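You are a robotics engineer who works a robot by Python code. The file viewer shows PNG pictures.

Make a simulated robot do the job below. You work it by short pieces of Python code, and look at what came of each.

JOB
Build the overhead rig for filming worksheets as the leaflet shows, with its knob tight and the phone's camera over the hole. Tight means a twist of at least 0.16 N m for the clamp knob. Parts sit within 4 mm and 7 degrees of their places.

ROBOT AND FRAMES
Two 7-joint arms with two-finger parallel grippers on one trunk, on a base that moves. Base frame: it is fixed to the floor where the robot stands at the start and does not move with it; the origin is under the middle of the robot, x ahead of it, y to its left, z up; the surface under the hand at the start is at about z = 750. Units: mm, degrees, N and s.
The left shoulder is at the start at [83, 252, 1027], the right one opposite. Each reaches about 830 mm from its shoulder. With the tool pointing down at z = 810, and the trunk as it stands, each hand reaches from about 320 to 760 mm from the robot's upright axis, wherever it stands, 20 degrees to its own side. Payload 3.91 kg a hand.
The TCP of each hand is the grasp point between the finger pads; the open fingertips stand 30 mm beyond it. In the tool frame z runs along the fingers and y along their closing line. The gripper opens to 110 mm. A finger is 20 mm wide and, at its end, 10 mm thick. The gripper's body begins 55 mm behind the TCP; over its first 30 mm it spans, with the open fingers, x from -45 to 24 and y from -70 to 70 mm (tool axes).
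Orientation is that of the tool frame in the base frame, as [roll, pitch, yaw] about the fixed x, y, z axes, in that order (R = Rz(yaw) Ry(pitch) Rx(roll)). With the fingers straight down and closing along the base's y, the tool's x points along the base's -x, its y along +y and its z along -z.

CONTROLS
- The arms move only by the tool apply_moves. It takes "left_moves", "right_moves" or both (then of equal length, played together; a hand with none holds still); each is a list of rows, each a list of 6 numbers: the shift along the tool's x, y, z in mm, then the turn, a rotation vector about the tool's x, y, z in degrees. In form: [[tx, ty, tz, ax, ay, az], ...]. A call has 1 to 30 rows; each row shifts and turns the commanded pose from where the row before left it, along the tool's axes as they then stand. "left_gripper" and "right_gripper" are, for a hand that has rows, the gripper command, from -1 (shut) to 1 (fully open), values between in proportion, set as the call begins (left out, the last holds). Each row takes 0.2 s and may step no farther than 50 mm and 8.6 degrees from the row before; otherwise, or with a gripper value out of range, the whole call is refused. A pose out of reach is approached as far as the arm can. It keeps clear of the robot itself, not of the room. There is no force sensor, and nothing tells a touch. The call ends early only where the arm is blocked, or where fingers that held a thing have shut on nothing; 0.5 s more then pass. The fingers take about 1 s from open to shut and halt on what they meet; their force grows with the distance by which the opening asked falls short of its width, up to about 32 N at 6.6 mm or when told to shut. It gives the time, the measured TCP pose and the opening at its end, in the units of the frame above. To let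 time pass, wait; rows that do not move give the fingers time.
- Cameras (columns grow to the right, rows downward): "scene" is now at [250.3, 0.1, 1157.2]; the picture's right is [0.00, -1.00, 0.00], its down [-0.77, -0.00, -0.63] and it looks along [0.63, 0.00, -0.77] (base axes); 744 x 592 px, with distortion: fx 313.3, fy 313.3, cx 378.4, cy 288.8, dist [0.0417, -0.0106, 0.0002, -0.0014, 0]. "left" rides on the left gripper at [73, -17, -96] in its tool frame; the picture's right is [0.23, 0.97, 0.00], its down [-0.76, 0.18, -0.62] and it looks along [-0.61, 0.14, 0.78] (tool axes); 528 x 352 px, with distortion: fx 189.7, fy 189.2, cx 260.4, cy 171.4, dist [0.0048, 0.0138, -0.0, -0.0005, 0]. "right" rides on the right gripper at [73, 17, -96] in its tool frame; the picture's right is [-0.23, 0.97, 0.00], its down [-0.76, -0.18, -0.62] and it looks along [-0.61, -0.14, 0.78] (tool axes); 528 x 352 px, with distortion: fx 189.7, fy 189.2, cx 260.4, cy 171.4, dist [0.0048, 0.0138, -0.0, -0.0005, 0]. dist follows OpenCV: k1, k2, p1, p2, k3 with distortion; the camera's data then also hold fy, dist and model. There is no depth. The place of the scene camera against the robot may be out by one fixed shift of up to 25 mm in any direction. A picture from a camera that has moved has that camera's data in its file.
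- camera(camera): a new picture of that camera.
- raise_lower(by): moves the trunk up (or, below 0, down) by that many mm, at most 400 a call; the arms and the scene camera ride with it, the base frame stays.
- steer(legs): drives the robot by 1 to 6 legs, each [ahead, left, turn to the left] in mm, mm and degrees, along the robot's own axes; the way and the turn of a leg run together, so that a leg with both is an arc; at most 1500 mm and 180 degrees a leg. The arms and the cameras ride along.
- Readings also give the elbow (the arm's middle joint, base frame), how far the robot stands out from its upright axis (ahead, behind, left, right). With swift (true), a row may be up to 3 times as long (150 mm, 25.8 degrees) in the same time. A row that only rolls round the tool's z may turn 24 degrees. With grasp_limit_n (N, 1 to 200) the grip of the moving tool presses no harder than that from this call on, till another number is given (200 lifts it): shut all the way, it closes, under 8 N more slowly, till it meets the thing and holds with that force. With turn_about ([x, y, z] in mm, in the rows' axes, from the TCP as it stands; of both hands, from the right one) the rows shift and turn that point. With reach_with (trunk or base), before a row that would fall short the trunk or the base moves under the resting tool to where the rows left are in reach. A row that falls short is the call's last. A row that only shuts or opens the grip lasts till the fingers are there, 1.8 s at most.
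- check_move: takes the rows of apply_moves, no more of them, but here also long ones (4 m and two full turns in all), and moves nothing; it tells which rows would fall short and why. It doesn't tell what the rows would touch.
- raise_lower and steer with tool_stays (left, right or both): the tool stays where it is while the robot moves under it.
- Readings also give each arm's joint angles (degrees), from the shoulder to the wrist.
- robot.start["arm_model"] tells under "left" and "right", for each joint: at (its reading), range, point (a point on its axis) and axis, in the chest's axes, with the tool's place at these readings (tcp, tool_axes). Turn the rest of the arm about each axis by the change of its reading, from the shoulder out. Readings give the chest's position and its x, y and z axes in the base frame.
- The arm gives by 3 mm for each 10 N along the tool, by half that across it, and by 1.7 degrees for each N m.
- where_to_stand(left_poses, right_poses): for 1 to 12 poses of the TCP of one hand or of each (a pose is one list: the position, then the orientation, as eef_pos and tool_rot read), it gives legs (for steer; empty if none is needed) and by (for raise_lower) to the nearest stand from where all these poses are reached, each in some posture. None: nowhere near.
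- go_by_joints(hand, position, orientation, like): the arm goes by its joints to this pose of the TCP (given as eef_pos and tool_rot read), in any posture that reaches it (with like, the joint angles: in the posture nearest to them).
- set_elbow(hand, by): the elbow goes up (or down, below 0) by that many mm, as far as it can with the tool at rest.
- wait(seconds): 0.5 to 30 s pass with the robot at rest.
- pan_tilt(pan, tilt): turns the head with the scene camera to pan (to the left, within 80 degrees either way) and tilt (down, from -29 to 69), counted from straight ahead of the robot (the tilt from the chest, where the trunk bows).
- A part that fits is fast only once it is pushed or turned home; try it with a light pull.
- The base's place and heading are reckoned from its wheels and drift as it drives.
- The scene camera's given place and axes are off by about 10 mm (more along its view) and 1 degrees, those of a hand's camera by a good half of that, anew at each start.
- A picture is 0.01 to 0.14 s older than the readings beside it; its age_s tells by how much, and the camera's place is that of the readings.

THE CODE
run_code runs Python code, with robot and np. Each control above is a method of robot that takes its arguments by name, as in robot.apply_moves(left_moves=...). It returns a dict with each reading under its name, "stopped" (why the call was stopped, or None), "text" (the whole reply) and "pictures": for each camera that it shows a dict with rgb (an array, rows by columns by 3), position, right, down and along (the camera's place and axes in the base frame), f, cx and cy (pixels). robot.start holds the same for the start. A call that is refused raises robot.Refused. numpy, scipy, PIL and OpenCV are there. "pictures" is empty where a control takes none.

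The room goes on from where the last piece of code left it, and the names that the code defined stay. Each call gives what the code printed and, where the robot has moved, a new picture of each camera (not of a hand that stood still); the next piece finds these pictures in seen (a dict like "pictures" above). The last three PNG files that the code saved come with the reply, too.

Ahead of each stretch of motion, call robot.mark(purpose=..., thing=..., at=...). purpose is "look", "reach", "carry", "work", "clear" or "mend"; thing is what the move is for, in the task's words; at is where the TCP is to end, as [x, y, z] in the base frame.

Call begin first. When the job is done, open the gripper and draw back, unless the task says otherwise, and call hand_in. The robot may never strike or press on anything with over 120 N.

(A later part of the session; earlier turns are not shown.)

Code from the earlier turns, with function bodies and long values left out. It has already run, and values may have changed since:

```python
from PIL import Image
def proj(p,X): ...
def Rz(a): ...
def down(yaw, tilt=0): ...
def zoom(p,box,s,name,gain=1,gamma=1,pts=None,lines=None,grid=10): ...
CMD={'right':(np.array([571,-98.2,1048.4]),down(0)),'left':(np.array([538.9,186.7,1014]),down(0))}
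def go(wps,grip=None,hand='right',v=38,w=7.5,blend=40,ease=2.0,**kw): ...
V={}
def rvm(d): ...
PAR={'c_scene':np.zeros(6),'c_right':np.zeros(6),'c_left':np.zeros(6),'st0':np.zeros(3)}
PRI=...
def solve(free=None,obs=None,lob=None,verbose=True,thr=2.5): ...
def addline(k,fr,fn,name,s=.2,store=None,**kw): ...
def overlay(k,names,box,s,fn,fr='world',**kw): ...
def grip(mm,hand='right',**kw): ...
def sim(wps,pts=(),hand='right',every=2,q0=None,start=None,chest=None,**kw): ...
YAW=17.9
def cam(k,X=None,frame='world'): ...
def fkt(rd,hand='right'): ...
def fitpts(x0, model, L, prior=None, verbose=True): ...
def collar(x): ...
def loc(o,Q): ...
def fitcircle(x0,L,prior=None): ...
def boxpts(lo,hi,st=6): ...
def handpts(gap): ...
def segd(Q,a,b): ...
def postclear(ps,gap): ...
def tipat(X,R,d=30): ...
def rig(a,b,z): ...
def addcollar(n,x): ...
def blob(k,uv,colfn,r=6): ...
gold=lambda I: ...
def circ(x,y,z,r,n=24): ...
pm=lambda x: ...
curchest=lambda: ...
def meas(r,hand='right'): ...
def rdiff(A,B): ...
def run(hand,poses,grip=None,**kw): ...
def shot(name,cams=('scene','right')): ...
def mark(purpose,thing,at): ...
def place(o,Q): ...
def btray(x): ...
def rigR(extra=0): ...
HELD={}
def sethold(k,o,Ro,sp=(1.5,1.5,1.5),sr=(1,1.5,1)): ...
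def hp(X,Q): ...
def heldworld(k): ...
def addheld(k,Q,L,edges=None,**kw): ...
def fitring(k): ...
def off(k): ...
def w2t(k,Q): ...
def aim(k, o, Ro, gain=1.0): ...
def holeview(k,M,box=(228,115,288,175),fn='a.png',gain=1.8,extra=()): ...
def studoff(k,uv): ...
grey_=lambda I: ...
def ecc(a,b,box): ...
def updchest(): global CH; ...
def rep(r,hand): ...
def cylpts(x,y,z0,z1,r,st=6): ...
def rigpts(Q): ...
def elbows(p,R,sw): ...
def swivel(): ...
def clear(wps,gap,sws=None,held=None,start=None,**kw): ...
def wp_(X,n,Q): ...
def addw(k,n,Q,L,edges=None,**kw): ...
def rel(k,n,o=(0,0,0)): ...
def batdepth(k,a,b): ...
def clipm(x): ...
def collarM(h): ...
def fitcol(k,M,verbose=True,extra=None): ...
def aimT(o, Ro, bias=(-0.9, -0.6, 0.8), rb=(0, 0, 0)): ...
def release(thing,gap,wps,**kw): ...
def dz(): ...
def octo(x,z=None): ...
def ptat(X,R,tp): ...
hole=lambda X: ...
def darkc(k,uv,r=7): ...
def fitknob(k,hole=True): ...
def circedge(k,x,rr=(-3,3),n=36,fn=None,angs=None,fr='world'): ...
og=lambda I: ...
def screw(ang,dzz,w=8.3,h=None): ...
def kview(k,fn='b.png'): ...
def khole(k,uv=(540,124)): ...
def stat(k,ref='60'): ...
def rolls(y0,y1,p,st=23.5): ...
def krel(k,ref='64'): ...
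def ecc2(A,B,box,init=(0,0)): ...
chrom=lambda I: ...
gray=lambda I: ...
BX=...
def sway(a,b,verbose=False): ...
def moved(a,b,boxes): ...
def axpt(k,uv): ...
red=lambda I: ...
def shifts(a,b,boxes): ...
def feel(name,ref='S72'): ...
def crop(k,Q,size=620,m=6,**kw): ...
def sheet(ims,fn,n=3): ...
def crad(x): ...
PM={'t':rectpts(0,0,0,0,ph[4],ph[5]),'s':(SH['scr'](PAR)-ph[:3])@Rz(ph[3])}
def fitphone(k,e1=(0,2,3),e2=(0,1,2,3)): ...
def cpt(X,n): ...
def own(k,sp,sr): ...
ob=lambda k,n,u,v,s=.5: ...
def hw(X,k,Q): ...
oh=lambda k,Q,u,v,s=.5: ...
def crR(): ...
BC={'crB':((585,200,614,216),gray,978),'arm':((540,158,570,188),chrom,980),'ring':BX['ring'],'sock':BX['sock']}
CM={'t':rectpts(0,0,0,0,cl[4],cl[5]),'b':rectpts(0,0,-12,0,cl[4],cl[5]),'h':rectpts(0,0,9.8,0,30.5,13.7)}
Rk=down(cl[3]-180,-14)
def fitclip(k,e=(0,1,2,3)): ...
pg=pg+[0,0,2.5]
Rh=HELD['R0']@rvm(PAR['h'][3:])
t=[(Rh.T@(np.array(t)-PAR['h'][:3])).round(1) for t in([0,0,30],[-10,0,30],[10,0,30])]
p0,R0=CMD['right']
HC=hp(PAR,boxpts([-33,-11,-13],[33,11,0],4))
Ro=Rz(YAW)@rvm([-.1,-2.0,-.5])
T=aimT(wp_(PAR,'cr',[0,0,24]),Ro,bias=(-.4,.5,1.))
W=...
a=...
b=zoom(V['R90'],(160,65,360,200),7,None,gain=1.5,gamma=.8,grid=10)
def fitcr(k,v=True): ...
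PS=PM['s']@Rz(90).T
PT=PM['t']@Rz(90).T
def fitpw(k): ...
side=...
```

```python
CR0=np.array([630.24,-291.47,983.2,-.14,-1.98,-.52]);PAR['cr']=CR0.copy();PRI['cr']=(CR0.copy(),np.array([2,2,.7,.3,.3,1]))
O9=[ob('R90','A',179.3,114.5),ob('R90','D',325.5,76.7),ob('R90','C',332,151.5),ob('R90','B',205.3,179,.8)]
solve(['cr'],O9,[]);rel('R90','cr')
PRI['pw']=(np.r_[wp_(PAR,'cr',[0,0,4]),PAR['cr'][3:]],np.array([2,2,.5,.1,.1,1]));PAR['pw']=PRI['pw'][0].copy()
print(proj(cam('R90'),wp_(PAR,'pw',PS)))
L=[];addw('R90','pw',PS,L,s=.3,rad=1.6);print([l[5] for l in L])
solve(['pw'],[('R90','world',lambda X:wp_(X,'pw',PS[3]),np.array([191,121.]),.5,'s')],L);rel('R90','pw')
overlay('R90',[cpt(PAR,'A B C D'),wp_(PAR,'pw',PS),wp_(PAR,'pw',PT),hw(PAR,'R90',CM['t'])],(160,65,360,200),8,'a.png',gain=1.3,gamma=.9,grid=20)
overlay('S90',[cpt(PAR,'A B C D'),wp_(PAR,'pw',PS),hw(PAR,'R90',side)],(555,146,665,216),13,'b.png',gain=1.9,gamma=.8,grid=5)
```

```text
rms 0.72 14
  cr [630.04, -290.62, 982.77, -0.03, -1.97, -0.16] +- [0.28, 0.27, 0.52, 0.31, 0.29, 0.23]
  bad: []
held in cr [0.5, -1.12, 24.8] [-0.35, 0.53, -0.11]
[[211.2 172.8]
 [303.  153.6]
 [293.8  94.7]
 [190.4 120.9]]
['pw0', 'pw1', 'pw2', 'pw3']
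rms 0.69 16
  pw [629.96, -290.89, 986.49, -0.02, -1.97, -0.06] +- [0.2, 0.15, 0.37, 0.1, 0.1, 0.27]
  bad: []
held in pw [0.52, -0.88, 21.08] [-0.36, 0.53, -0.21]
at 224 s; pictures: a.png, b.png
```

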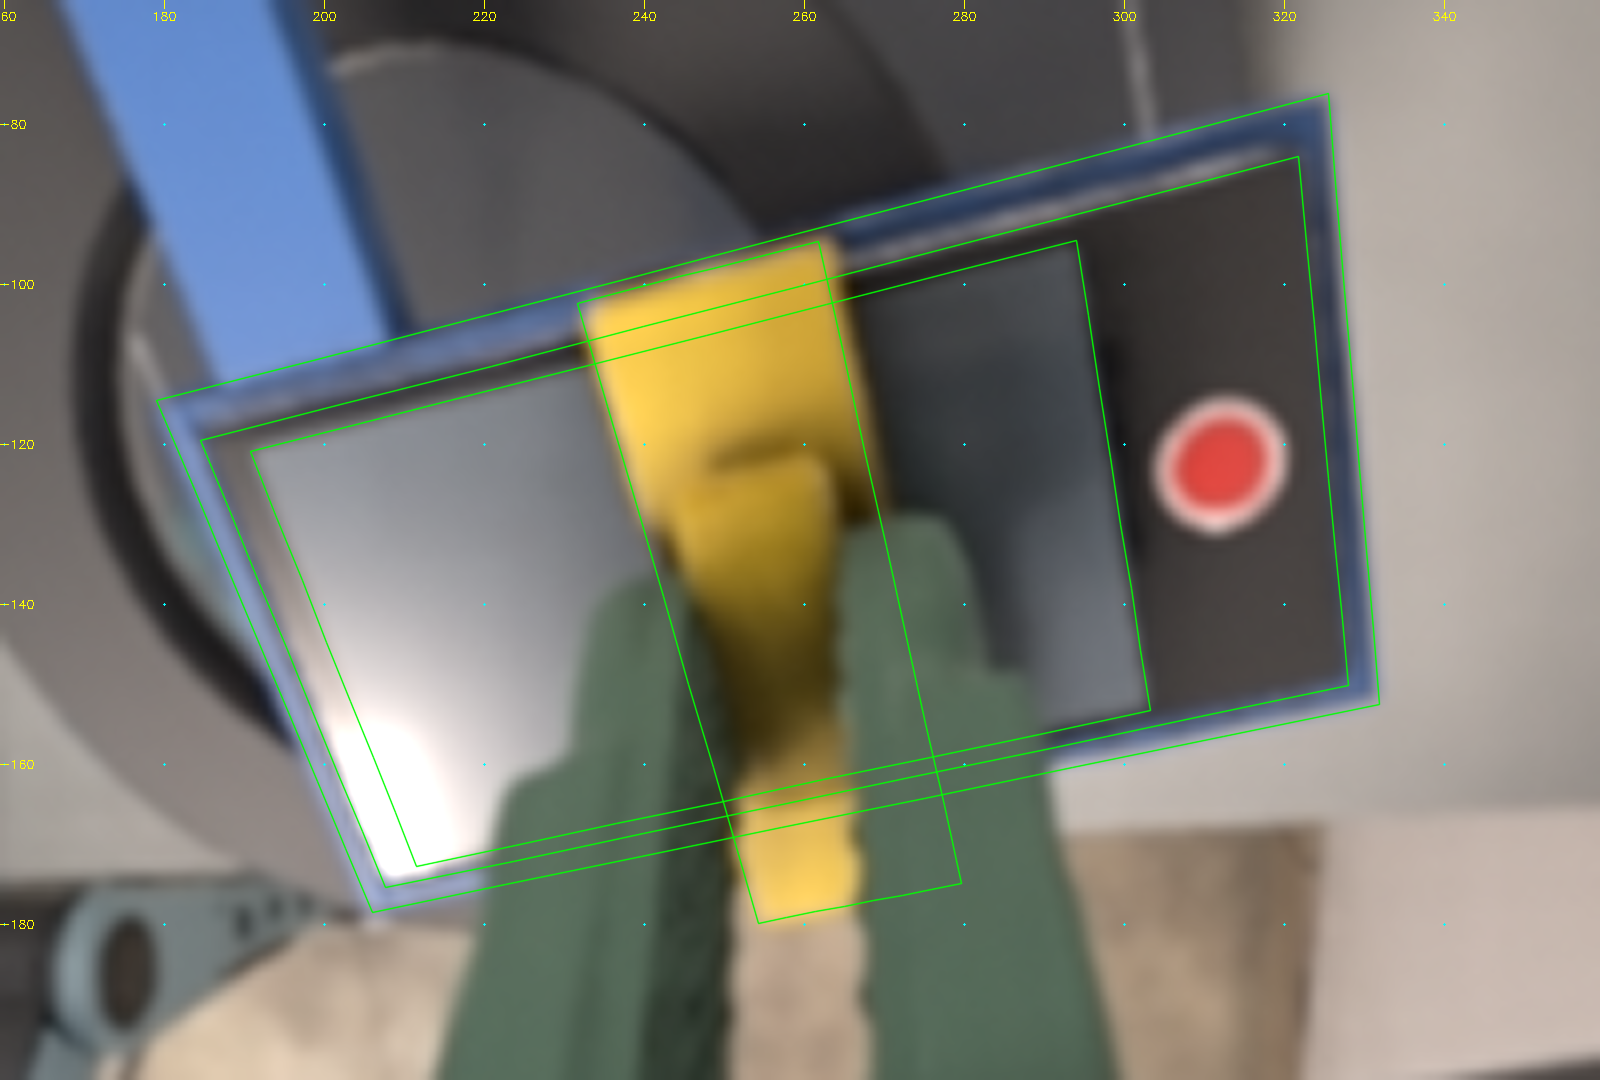

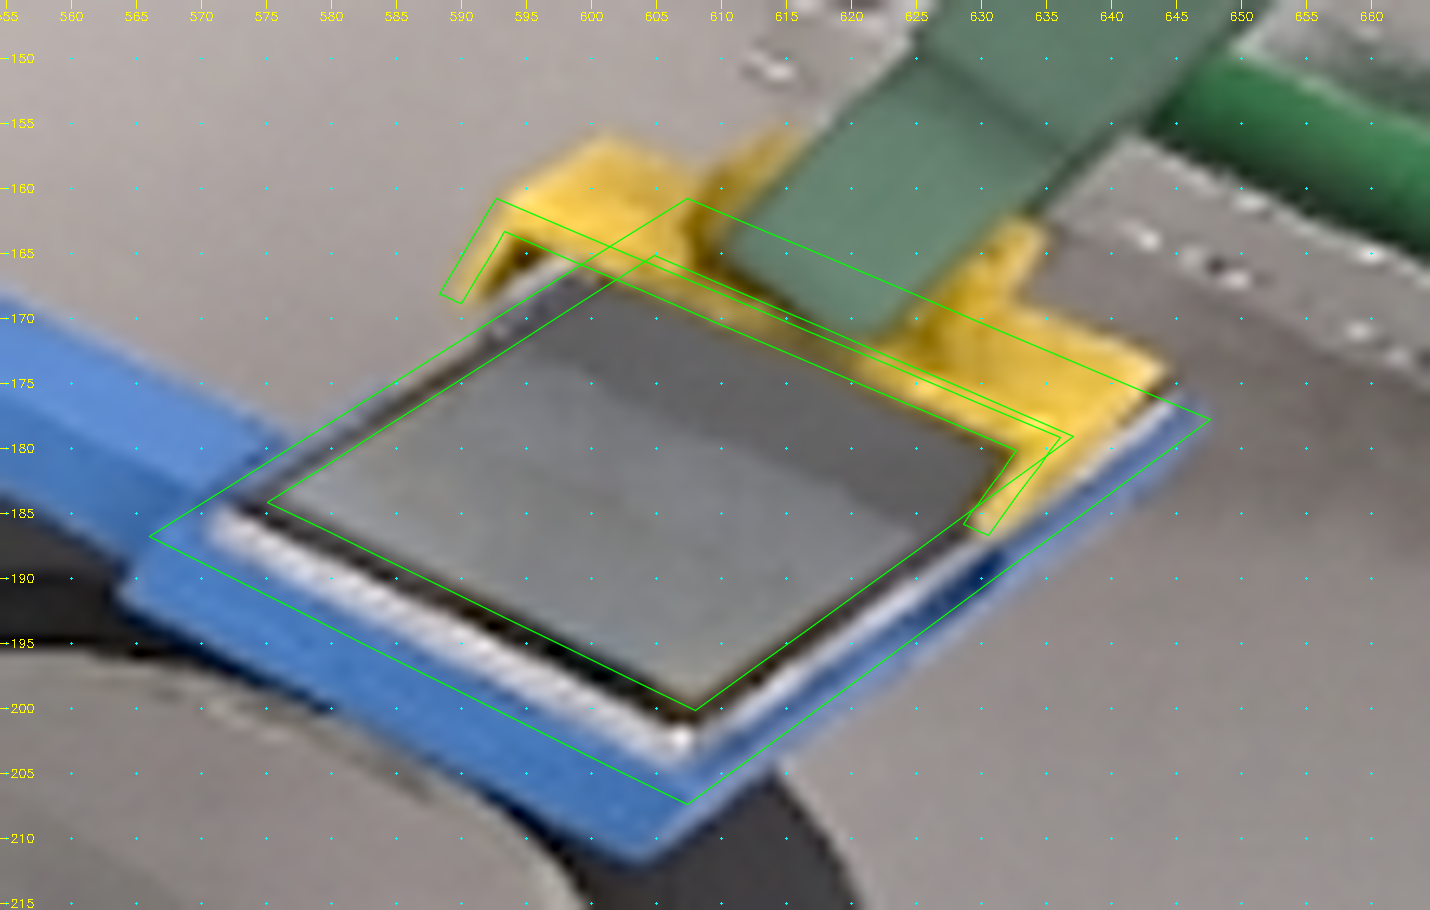

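```python
Ro=crR()@rvm([-.15,.25,0])
pa,Ra=aim('R90',wp_(PAR,'cr',[0.15,0.1,19]),Ro);pb,Rb=aim('R90',wp_(PAR,'cr',[0.15,0.1,13]),Ro)
go([(pa,Ra,4),(pb,Rb,3)],blend=2);shot('91');V['R91']['e']='e_R16';V['S91']['e']='e_S80';print(dz(),ecc('R90','R91',(240,112,266,128)))
def fitpw2(k,own_=True):
    e=own(k,.8,.15)
    for it in range(2):
        L=[];addw(k,'pw',PS,L,s=.3,rad=1.8);solve([e],[],L,it==1)
    rel(k,'cr')
fitpw2('R91');BC3=dict(crB=((585,200,614,216),gray,978),arm=BC['arm'],ring=BX['ring']);moved('S90','S91',BC3)
def clipview(k):
    a=overlay('R'+k,[cpt(PAR,'A B C D'),wp_(PAR,'pw',PS),cpt(PAR,'n1 n2 m2 m1')],(160,65,360,200),5,None,gain=1.3,gamma=.9,grid=20);b=zoom(V['R'+k],(215,80,285,125),15,None,gain=1.5,gamma=.8);Image.fromarray(np.hstack([a,b])).save('a.png')
    zoom(V['S'+k],(555,146,665,216),13,'b.png',gain=1.9,gamma=.8,grid=5)
clipview('91')
```

```text
t 224.9 stop None | cmd [ 621.6 -294.1 1028.5] meas-cmd [0.6 0.3 1.7] fk-cmd [0.  1.1 2. ] rot [-0.18, 0.1, -0.12] gap 12.7 
   q [127.1, 94.0, -81.0, 99.9, -86.8, 91.9, -3.2] elbow [280.8, -350.3, 1122.2] chest [174.5, 227.5, 1123.8]
1.9892132706613666 (0.02, 0.35, 0.997)
rms 0.86 14
  e_R91 [0.05, -0.03, -0.63, -0.11, 0.02, -0.02] +- [0.21, 0.2, 0.41, 0.15, 0.15, 0.14]
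  bad: []
held in cr [0.4, 0.52, 13.12] [0.02, 0.24, -0.14]
S91 r0.01 crB 0.15 -0.05 (0.98) | arm 0.08 -0.02 (1.00) | ring 0.05 -0.04 (1.00)
at 225 s; pictures: scene, right, b.png
```

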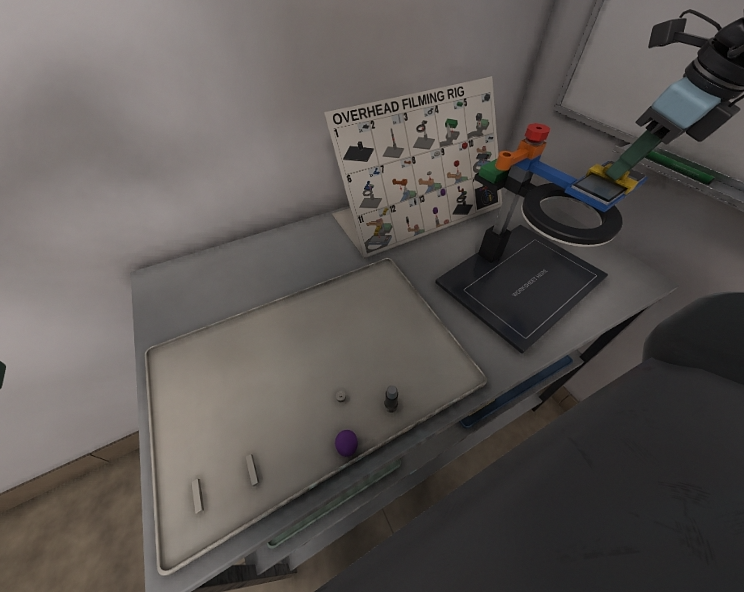

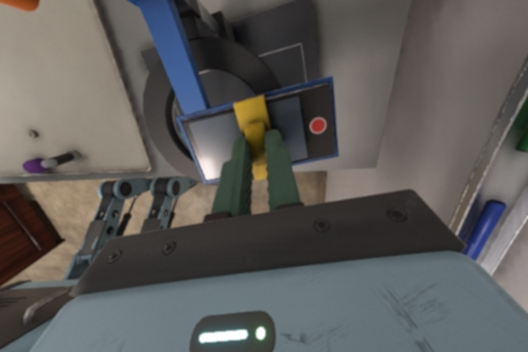

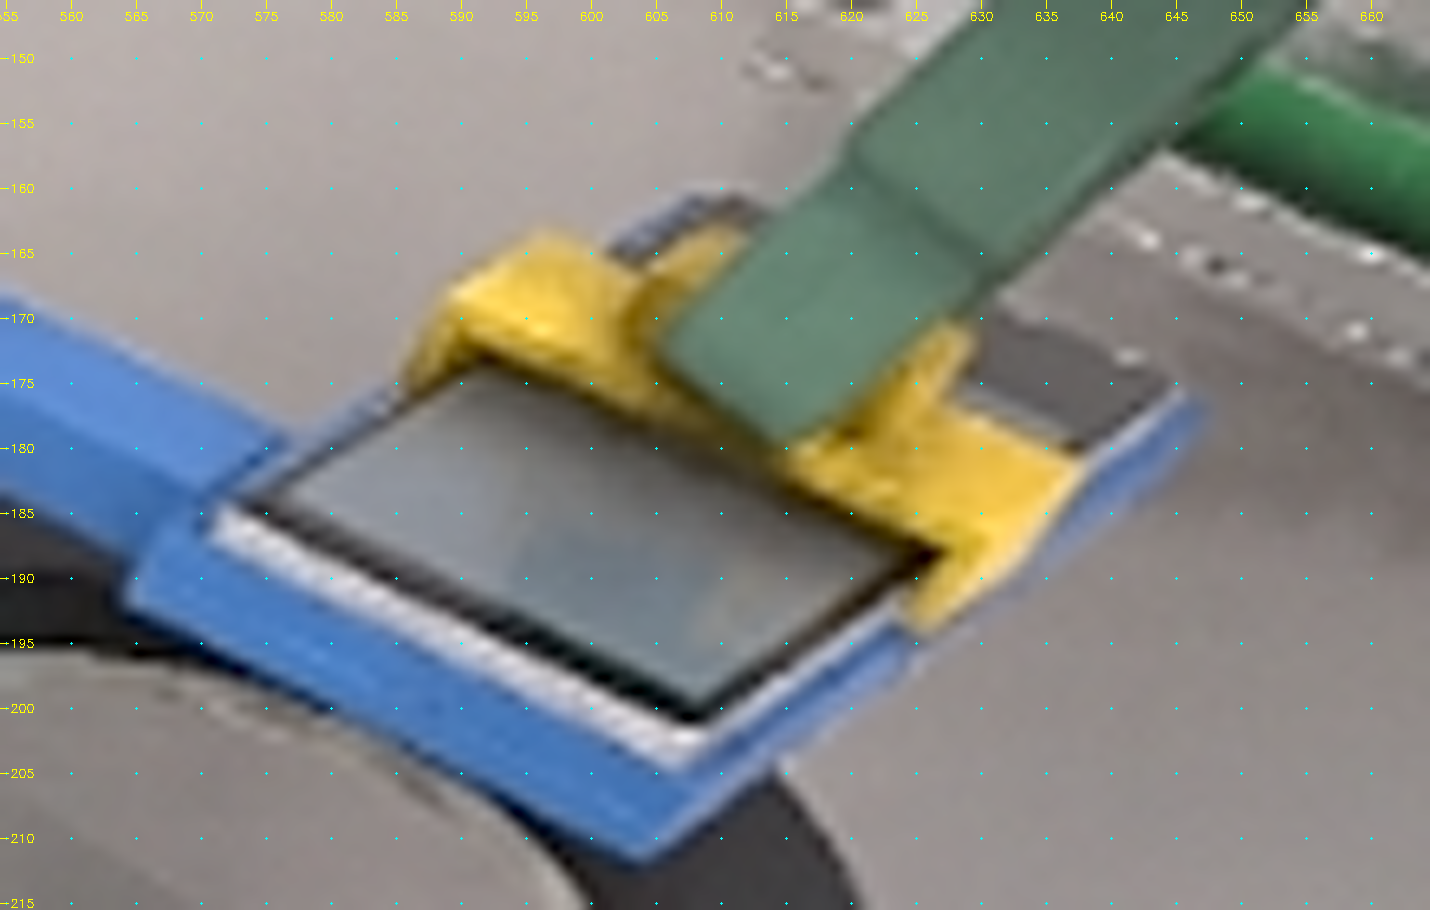

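```python
pb,Rb=aim('R91',wp_(PAR,'cr',[0.2,0.2,6.5]),Ro);mark('work','yellow clip',pb)
go([(pb,Rb,3)]);shot('92');V['R92']['e']='e_R91';V['S92']['e']='e_S80';print(dz(),ecc('R91','R92',(240,112,266,128)),ecc('R91','R92',(252,168,266,186)))
fitpw2('R92');moved('S90','S92',BC3);clipview('92');zoom(V['R92'],(215,80,300,190),8,'c.png',gain=1.5,gamma=.8)
```

```text
t 226.0 stop None | cmd [ 621.7 -294.3 1021.9] meas-cmd [1.3 0.6 3.2] fk-cmd [0.3 1.  3.9] rot [-0.13, -0.11, -0.2] gap 12.7 
   q [126.6, 94.3, -81.4, 100.1, -86.9, 90.8, -3.2] elbow [280.5, -349.6, 1118.9] chest [174.3, 227.7, 1123.8]
3.8831866051317547 (-0.03, -0.06, 0.999) (0.05, 0.8, 0.949)
rms 0.89 14
  e_R92 [0.15, 0.15, 0.8, -0.12, 0.01, -0.01] +- [0.21, 0.19, 0.45, 0.15, 0.15, 0.13]
  bad: []
held in cr [0.88, 0.38, 9.2] [-0.03, 0.02, -0.17]
S92 r0.02 crB 0.18 0.53 (0.95) | arm -0.19 0.09 (1.00) | ring 0.09 -0.01 (1.00)
at 226 s; pictures: scene, right, b.png, c.png
```

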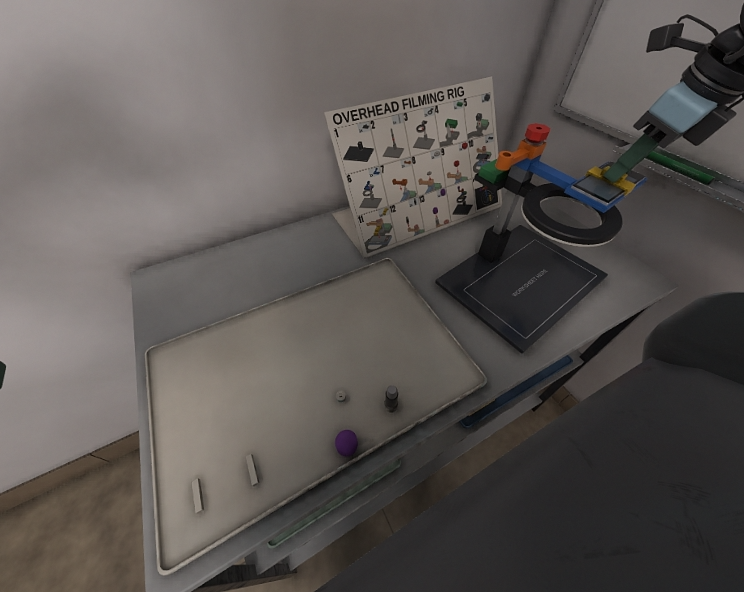

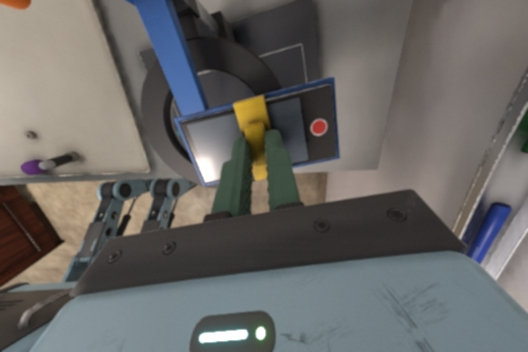

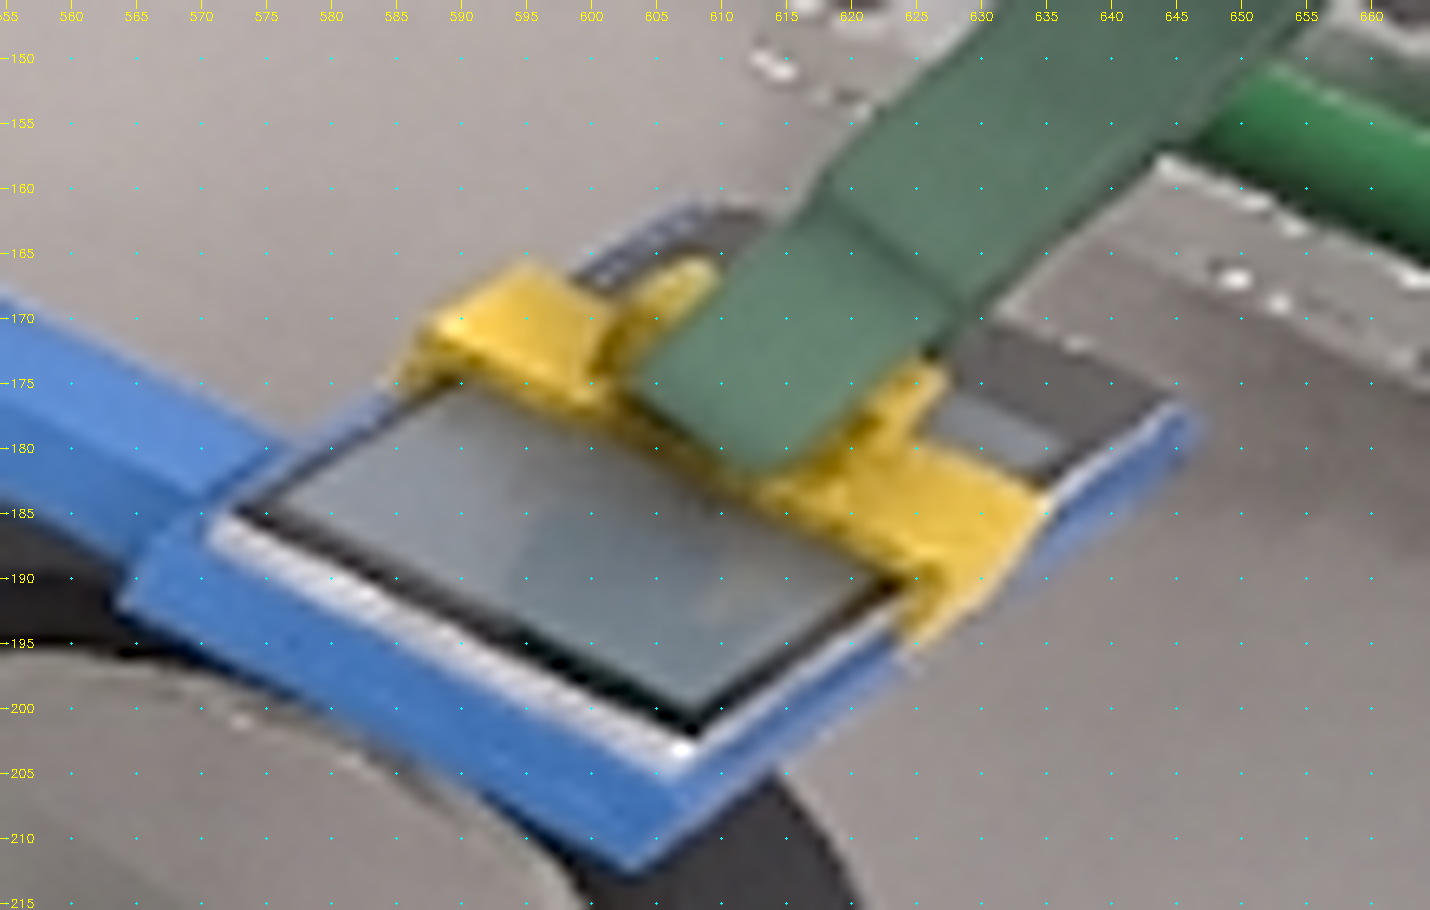

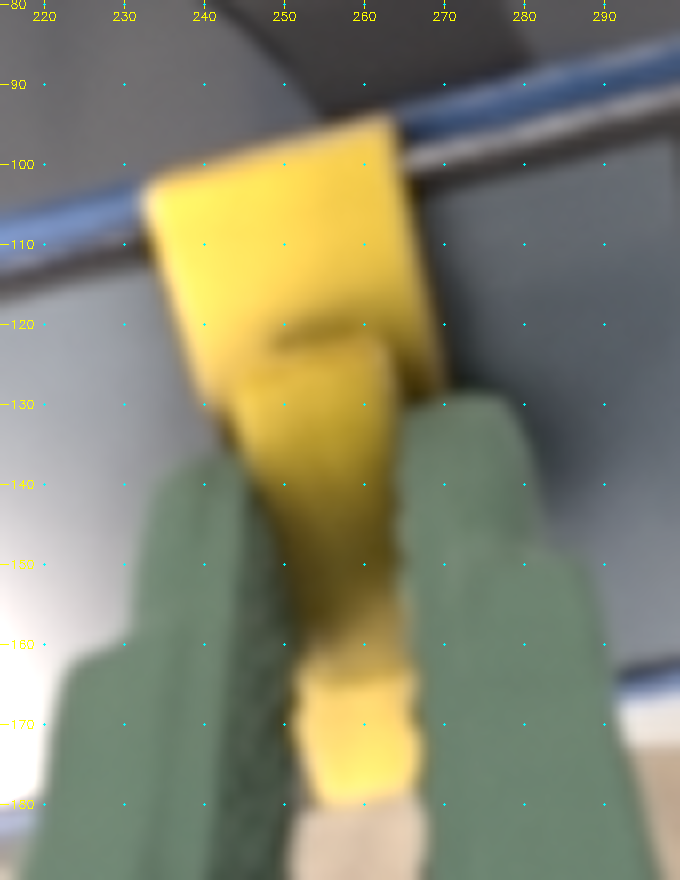

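```python
pc=pb+Rz(YAW)@[-.4,0,-3.2];mark('work','yellow clip',pc)
go([(pc,Rb,2)]);shot('93');V['R93']['e']='e_R92';V['S93']['e']='e_S80';print(dz(),ecc('R92','R93',(240,112,266,128)),ecc('R92','R93',(252,168,266,186)))
fitpw2('R93');moved('S90','S93',BC3);clipview('93')
yel=lambda I:np.clip((I[...,0]+I[...,1]-2*I[...,2])/(I.sum(2)+10)*300,20,None)
BY={'clipL':((582,163,600,180),yel,990),'clipR':((622,179,640,199),yel,990),'crA':((560,183,576,197),chrom,980),'crB':((592,200,614,216),chrom,978),'crC':((636,172,652,190),chrom,980)}
moved('S91','S92',BY);moved('S92','S93',BY)
```

```text
t 226.9 stop None | cmd [ 621.3 -294.4 1018.7] meas-cmd [0.3 1.9 4.8] fk-cmd [0.  0.8 5.6] rot [0.17, -0.43, -0.45] gap 12.7 
   q [126.4, 94.6, -81.5, 100.2, -86.7, 90.2, -3.4] elbow [278.6, -351.8, 1121.5] chest [174.7, 228.2, 1124.9]
5.6269839441062 (0.04, -0.07, 0.999) (0.11, 0.42, 0.971)
rms 0.88 14
  e_R93 [0.79, -0.14, 1.94, -0.14, -0.01, 0.01] +- [0.23, 0.19, 0.44, 0.15, 0.15, 0.14]
  bad: []
held in cr [0.96, 0.26, 8.65] [0.1, -0.36, -0.24]
S93 r0.02 crB 0.09 0.73 (0.91) | arm -0.11 0.24 (1.00) | ring 0.13 -0.04 (1.00)
S92 r0.03 clipL -0.86 1.32 (0.95) | clipR -1.52 1.94 (0.96) | crA -0.16 0.33 (0.98) | crB -0.03 0.58 (0.98) | crC -1.84 1.98 (0.95)
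S93 r0.02 clipL -0.29 0.48 (0.99) | clipR -0.60 0.67 (0.99) | crA -0.10 0.15 (0.98) | crB -0.07 0.26 (0.98) | crC -0.56 0.65 (1.00)
at 227 s; pictures: scene, b.png
```

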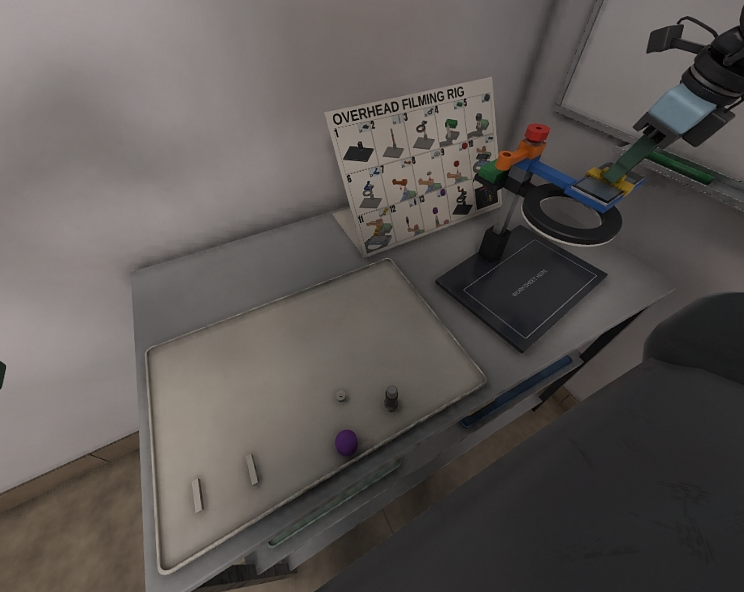

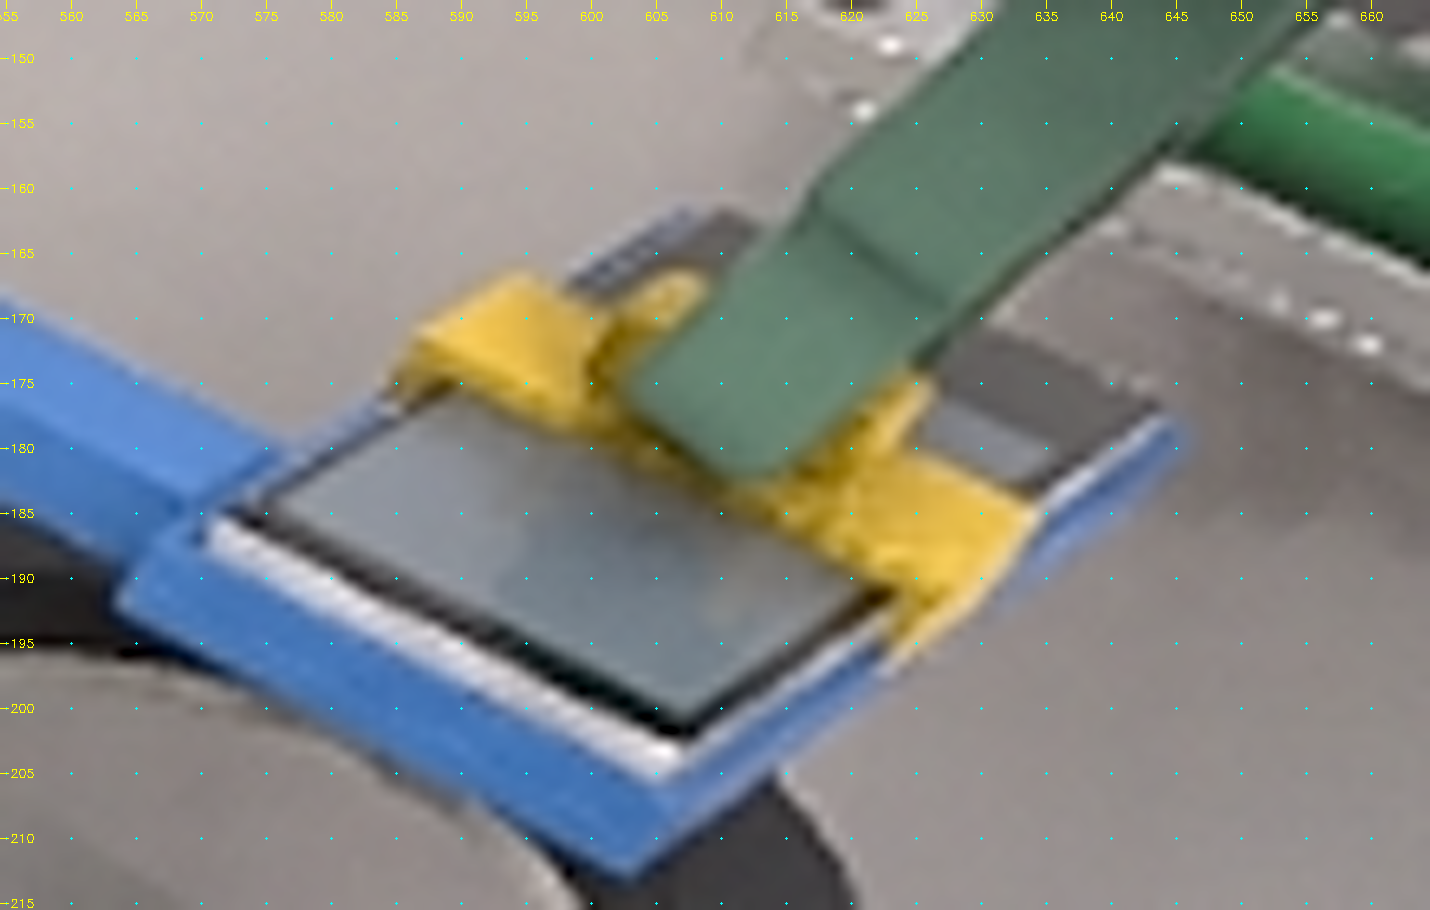

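```python
pd=pc+Rz(YAW)@[-.3,0,-3.];mark('work','yellow clip',pd)
go([(pd,Rb,2)]);shot('94');V['R94']['e']='e_R93';V['S94']['e']='e_S80';print(dz(),ecc('R93','R94',(240,112,266,128)),ecc('R93','R94',(252,168,266,186)))
fitpw2('R94');moved('S90','S94',dict(BC3,plF=BX['plF'],foot=BX['foot']));clipview('94');moved('S93','S94',BY)
```

```text
t 227.8 stop None | cmd [ 621.  -294.5 1015.7] meas-cmd [1.3 1.  7.3] fk-cmd [0.  0.7 8. ] rot [0.29, -0.81, -0.25] gap 12.7 
   q [126.2, 94.9, -81.5, 100.5, -86.8, 89.6, -3.3] elbow [272.5, -351.2, 1119.1] chest [174.5, 228.4, 1124.9]
7.966882142089958 (-0.17, 0.15, 0.999) (0.05, 0.25, 0.973)
rms 0.78 14
  e_R94 [0.94, 0.2, 2.51, -0.09, -0.03, 0.15] +- [0.2, 0.19, 0.42, 0.15, 0.15, 0.16]
  bad: []
held in cr [1.08, 0.1, 8.17] [0.08, -0.73, -0.11]
S94 r0.03 crB -0.32 1.62 (0.81) | arm -0.22 0.62 (1.00) | ring 0.09 0.14 (0.99) | plF -0.05 -0.05 (0.99) | foot 0.03 -0.13 (1.00)
S94 r0.02 clipL -0.28 0.74 (1.00) | clipR -0.48 1.03 (0.99) | crA -0.30 0.47 (0.97) | crB -0.38 0.82 (0.99) | crC -0.61 1.07 (1.00)
at 228 s; pictures: scene, b.png
```

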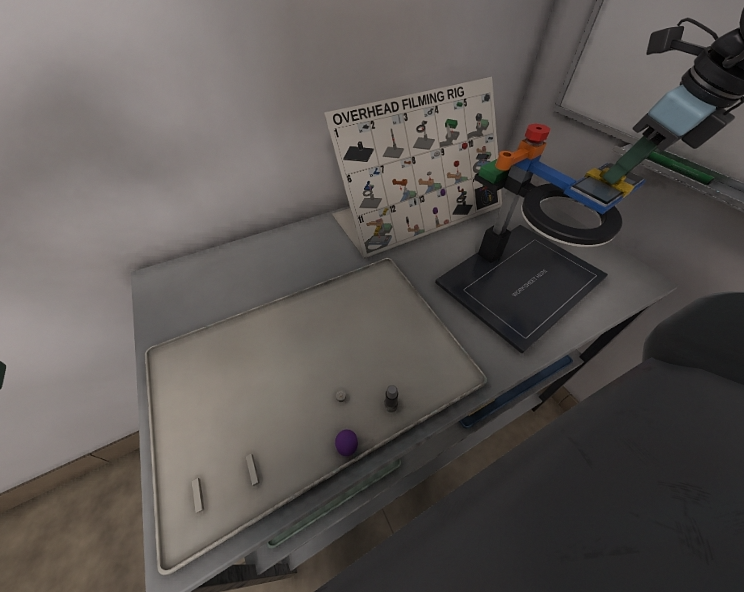

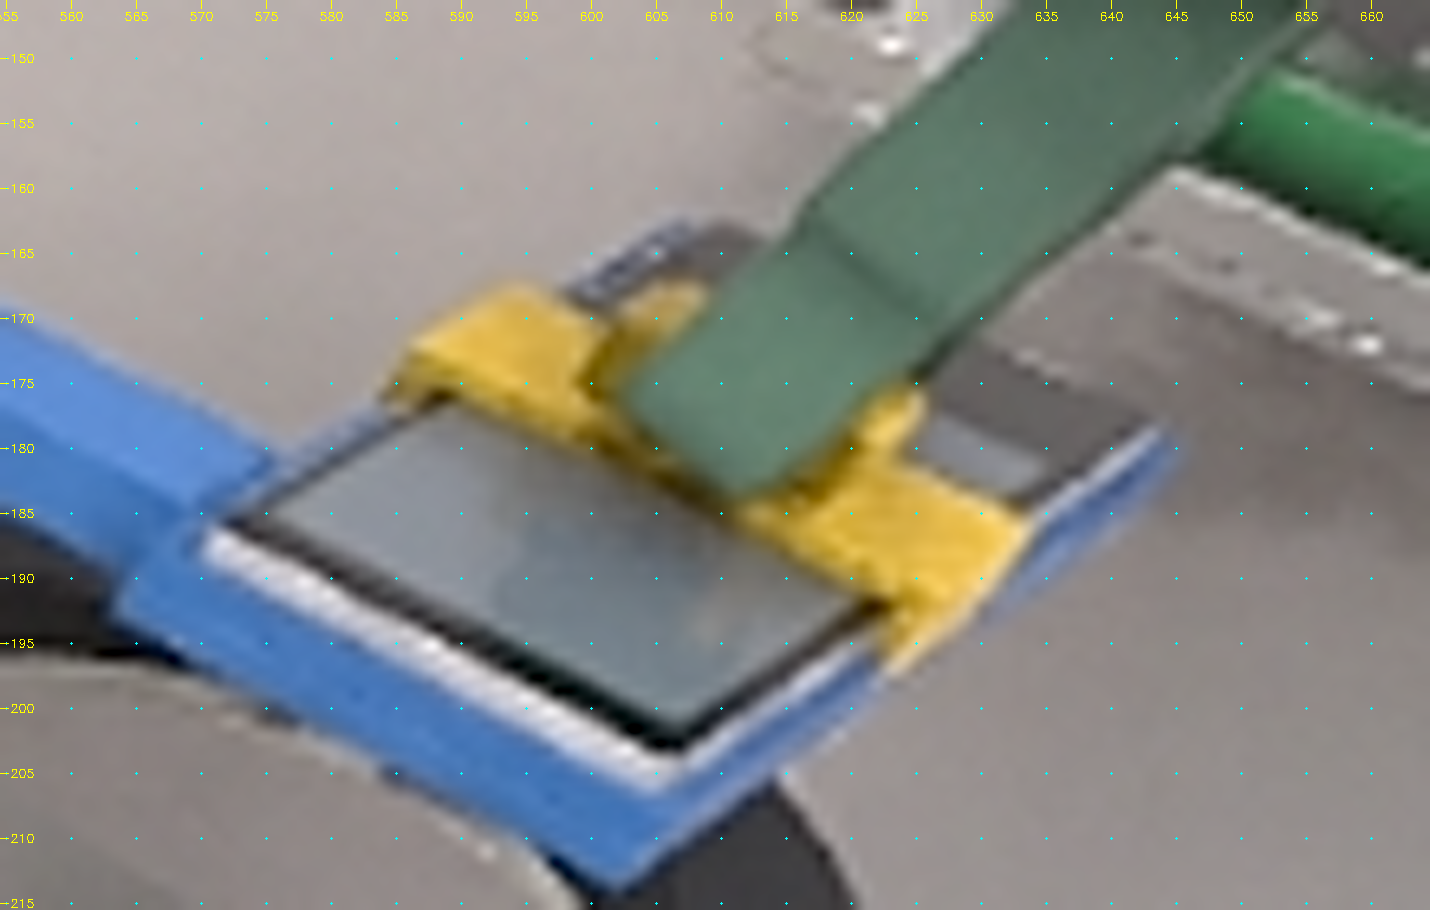

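```python
pe=np.r_[pc[:2]+[-.1,0],1026.8];mark('work','yellow clip',pe)
go([(pe,Rb,4)]);shot('95');V['R95']['e']='e_R91';V['S95']['e']='e_S80';print(dz(),ecc('R94','R95',(240,112,266,128)),ecc('R94','R95',(252,168,266,186)))
fitpw2('R95');moved('S90','S95',dict(BC3,plF=BX['plF'],foot=BX['foot']));clipview('95');moved('S94','S95',BY)
```

```text
t 229.0 stop None | cmd [ 621.2 -294.4 1026.8] meas-cmd [1.1 0.5 1.2] fk-cmd [0.4 0.9 0.9] rot [-0.07, 0.02, -0.28] gap 12.7 
   q [126.3, 94.1, -80.7, 99.9, -86.8, 91.5, -3.3] elbow [281.8, -351.5, 1119.2] chest [175.2, 227.9, 1124.8]
0.9365608918287762 (-0.09, -0.09, 0.999) (-0.74, -1.07, 0.854)
rms 0.84 14
  e_R95 [0.54, 0.25, -0.15, -0.13, 0.0, -0.03] +- [0.22, 0.19, 0.41, 0.15, 0.15, 0.13]
  bad: []
held in cr [0.71, 0.2, 11.04] [-0.04, 0.24, -0.16]
S95 r0.02 crB 0.07 0.26 (0.97) | arm 0.12 0.07 (1.00) | ring 0.15 -0.10 (0.99) | plF -0.02 0.00 (1.00) | foot 0.03 -0.03 (1.00)
S95 r0.02 clipL 1.35 -1.82 (0.96) | clipR 2.04 -2.62 (0.99) | crA 0.47 -1.05 (0.98) | crB 0.58 -1.39 (0.95) | crC 1.40 -1.79 (0.99)
at 229 s; pictures: scene, right, b.png
```

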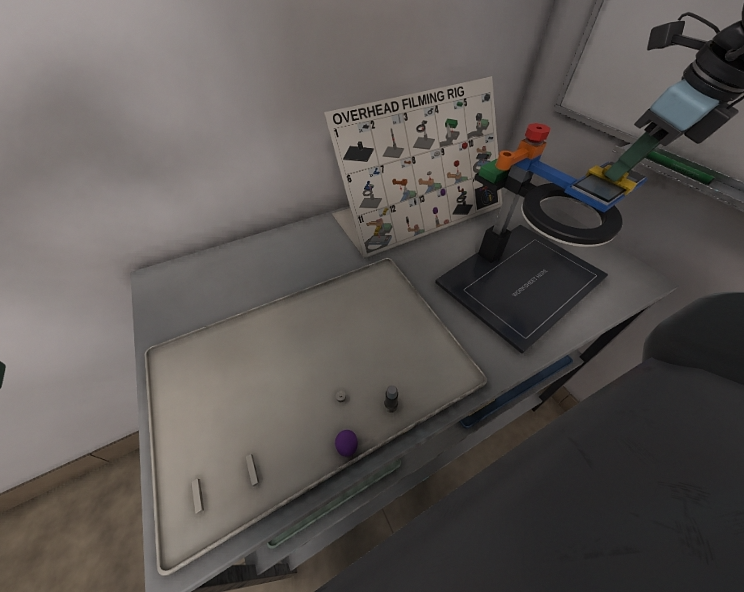

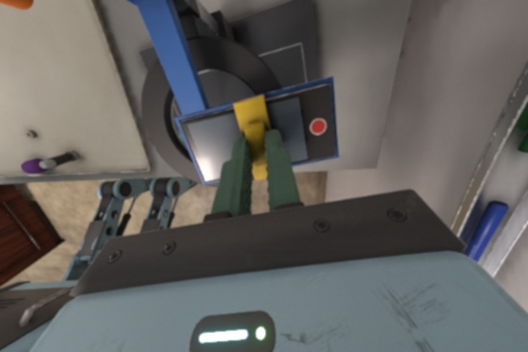

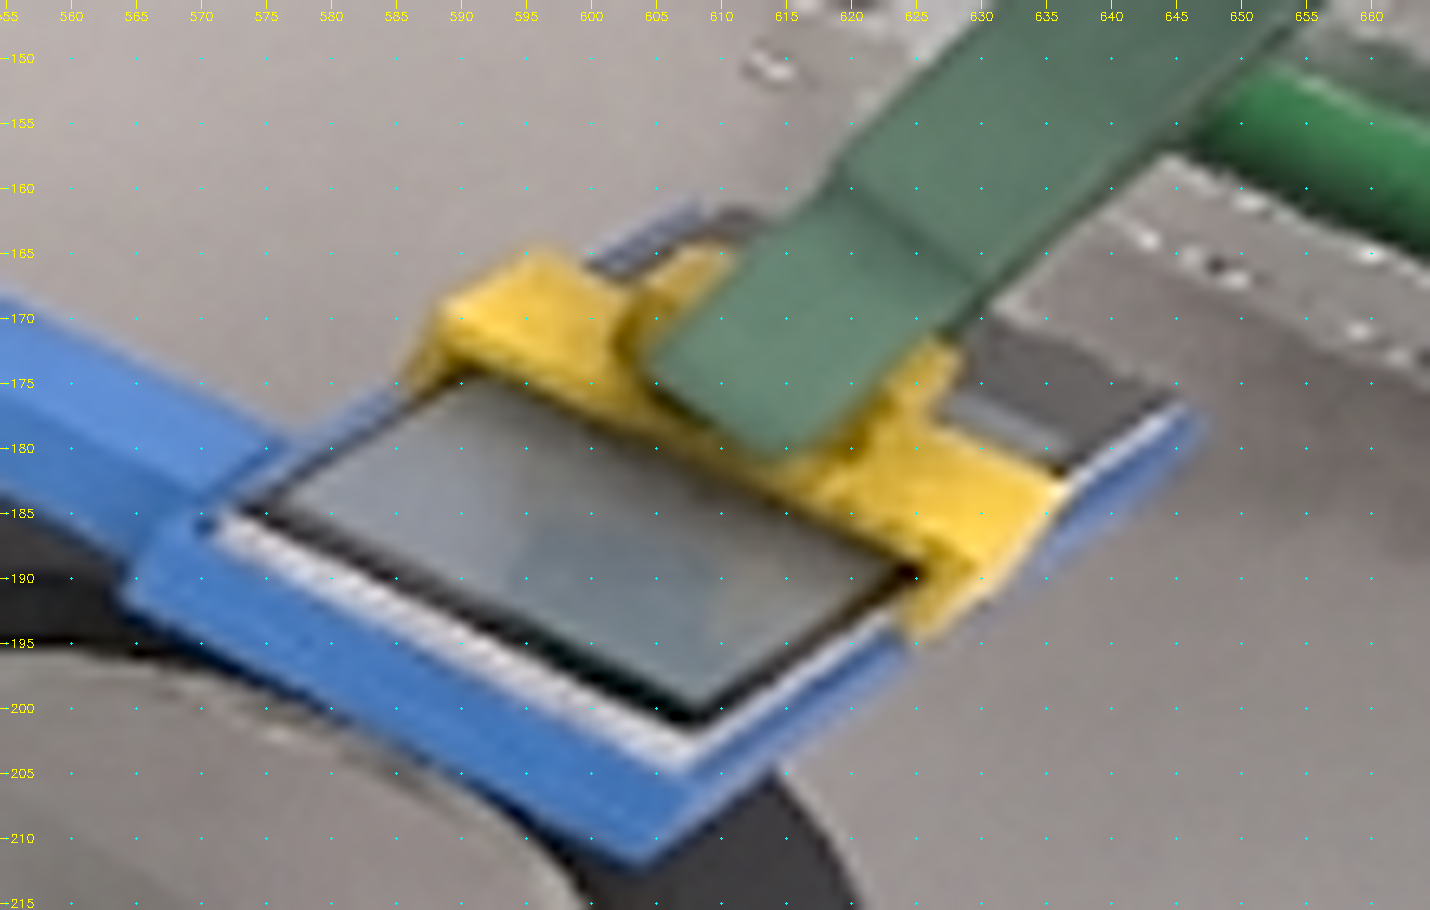

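```python
for k in ['19','20','21','22','23','24','90','91','92','93','94','95']:
    v=V['R'+k];print(k,v['cmd']['right'][0].round(1),'fk-cmd',(fkt(v['rd'],'right')[0]-v['cmd']['right'][0]).round(1),'true',v['tp'][0].round(1))
ims=[zoom(V['S'+k],(612,172,646,204),15,None,gain=1.9,gamma=.8,grid=4) for k in('90','91','92','93','94','95')];sheet(ims,'a.png')
ims=[zoom(V['S'+k],(576,154,610,186),15,None,gain=1.9,gamma=.8,grid=4) for k in('90','91','92','93','94','95')];sheet(ims,'b.png')
ims=[zoom(V['R'+k],(222,82,278,122),11,None,gain=1.5,gamma=.8,grid=10) for k in('90','91','92','93','94','95')];sheet(ims,'c.png')
```

```text
19 [ 720.3 -214.6  968.2] fk-cmd [-1.  -0.1  3.7] true [ 719.8 -214.7  969.6]
20 [ 720.3 -214.6  961.7] fk-cmd [-1.2 -1.6  7.7] true [ 719.6 -215.6  966.5]
21 [ 720.3 -214.6  968. ] fk-cmd [-1.  -0.1  3.7] true [ 719.7 -215.   969.2]
22 [ 720.3 -214.6  957. ] fk-cmd [-0.7 -0.9 10.3] true [ 719.9 -214.9  964.4]
23 [ 720.3 -214.6  966.8] fk-cmd [-1.1 -0.6  1.7] true [ 719.7 -215.1  967.1]
24 [ 720.3 -214.6  968.1] fk-cmd [-1.  -1.5  2.2] true [ 719.9 -215.6  968.8]
90 [ 622.  -295.1 1040.4] fk-cmd [0.4 0.3 2. ] true [ 622.4 -294.6 1041.7]
91 [ 621.6 -294.1 1028.5] fk-cmd [0.  1.1 1.9] true [ 621.7 -293.2 1030.1]
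92 [ 621.7 -294.3 1021.9] fk-cmd [0.4 0.8 3.6] true [ 622.1 -293.3 1024.8]
93 [ 621.3 -294.4 1018.7] fk-cmd [0.5 0.6 5.2] true [ 621.4 -293.2 1023. ]
94 [ 621.  -294.5 1015.7] fk-cmd [0.7 0.4 7.2] true [ 621.2 -293.8 1021.9]
95 [ 621.2 -294.4 1026.8] fk-cmd [0.4 0.9 0.9] true [ 621.7 -293.6 1027.6]
at 229 s; pictures: a.png, b.png, c.png
```

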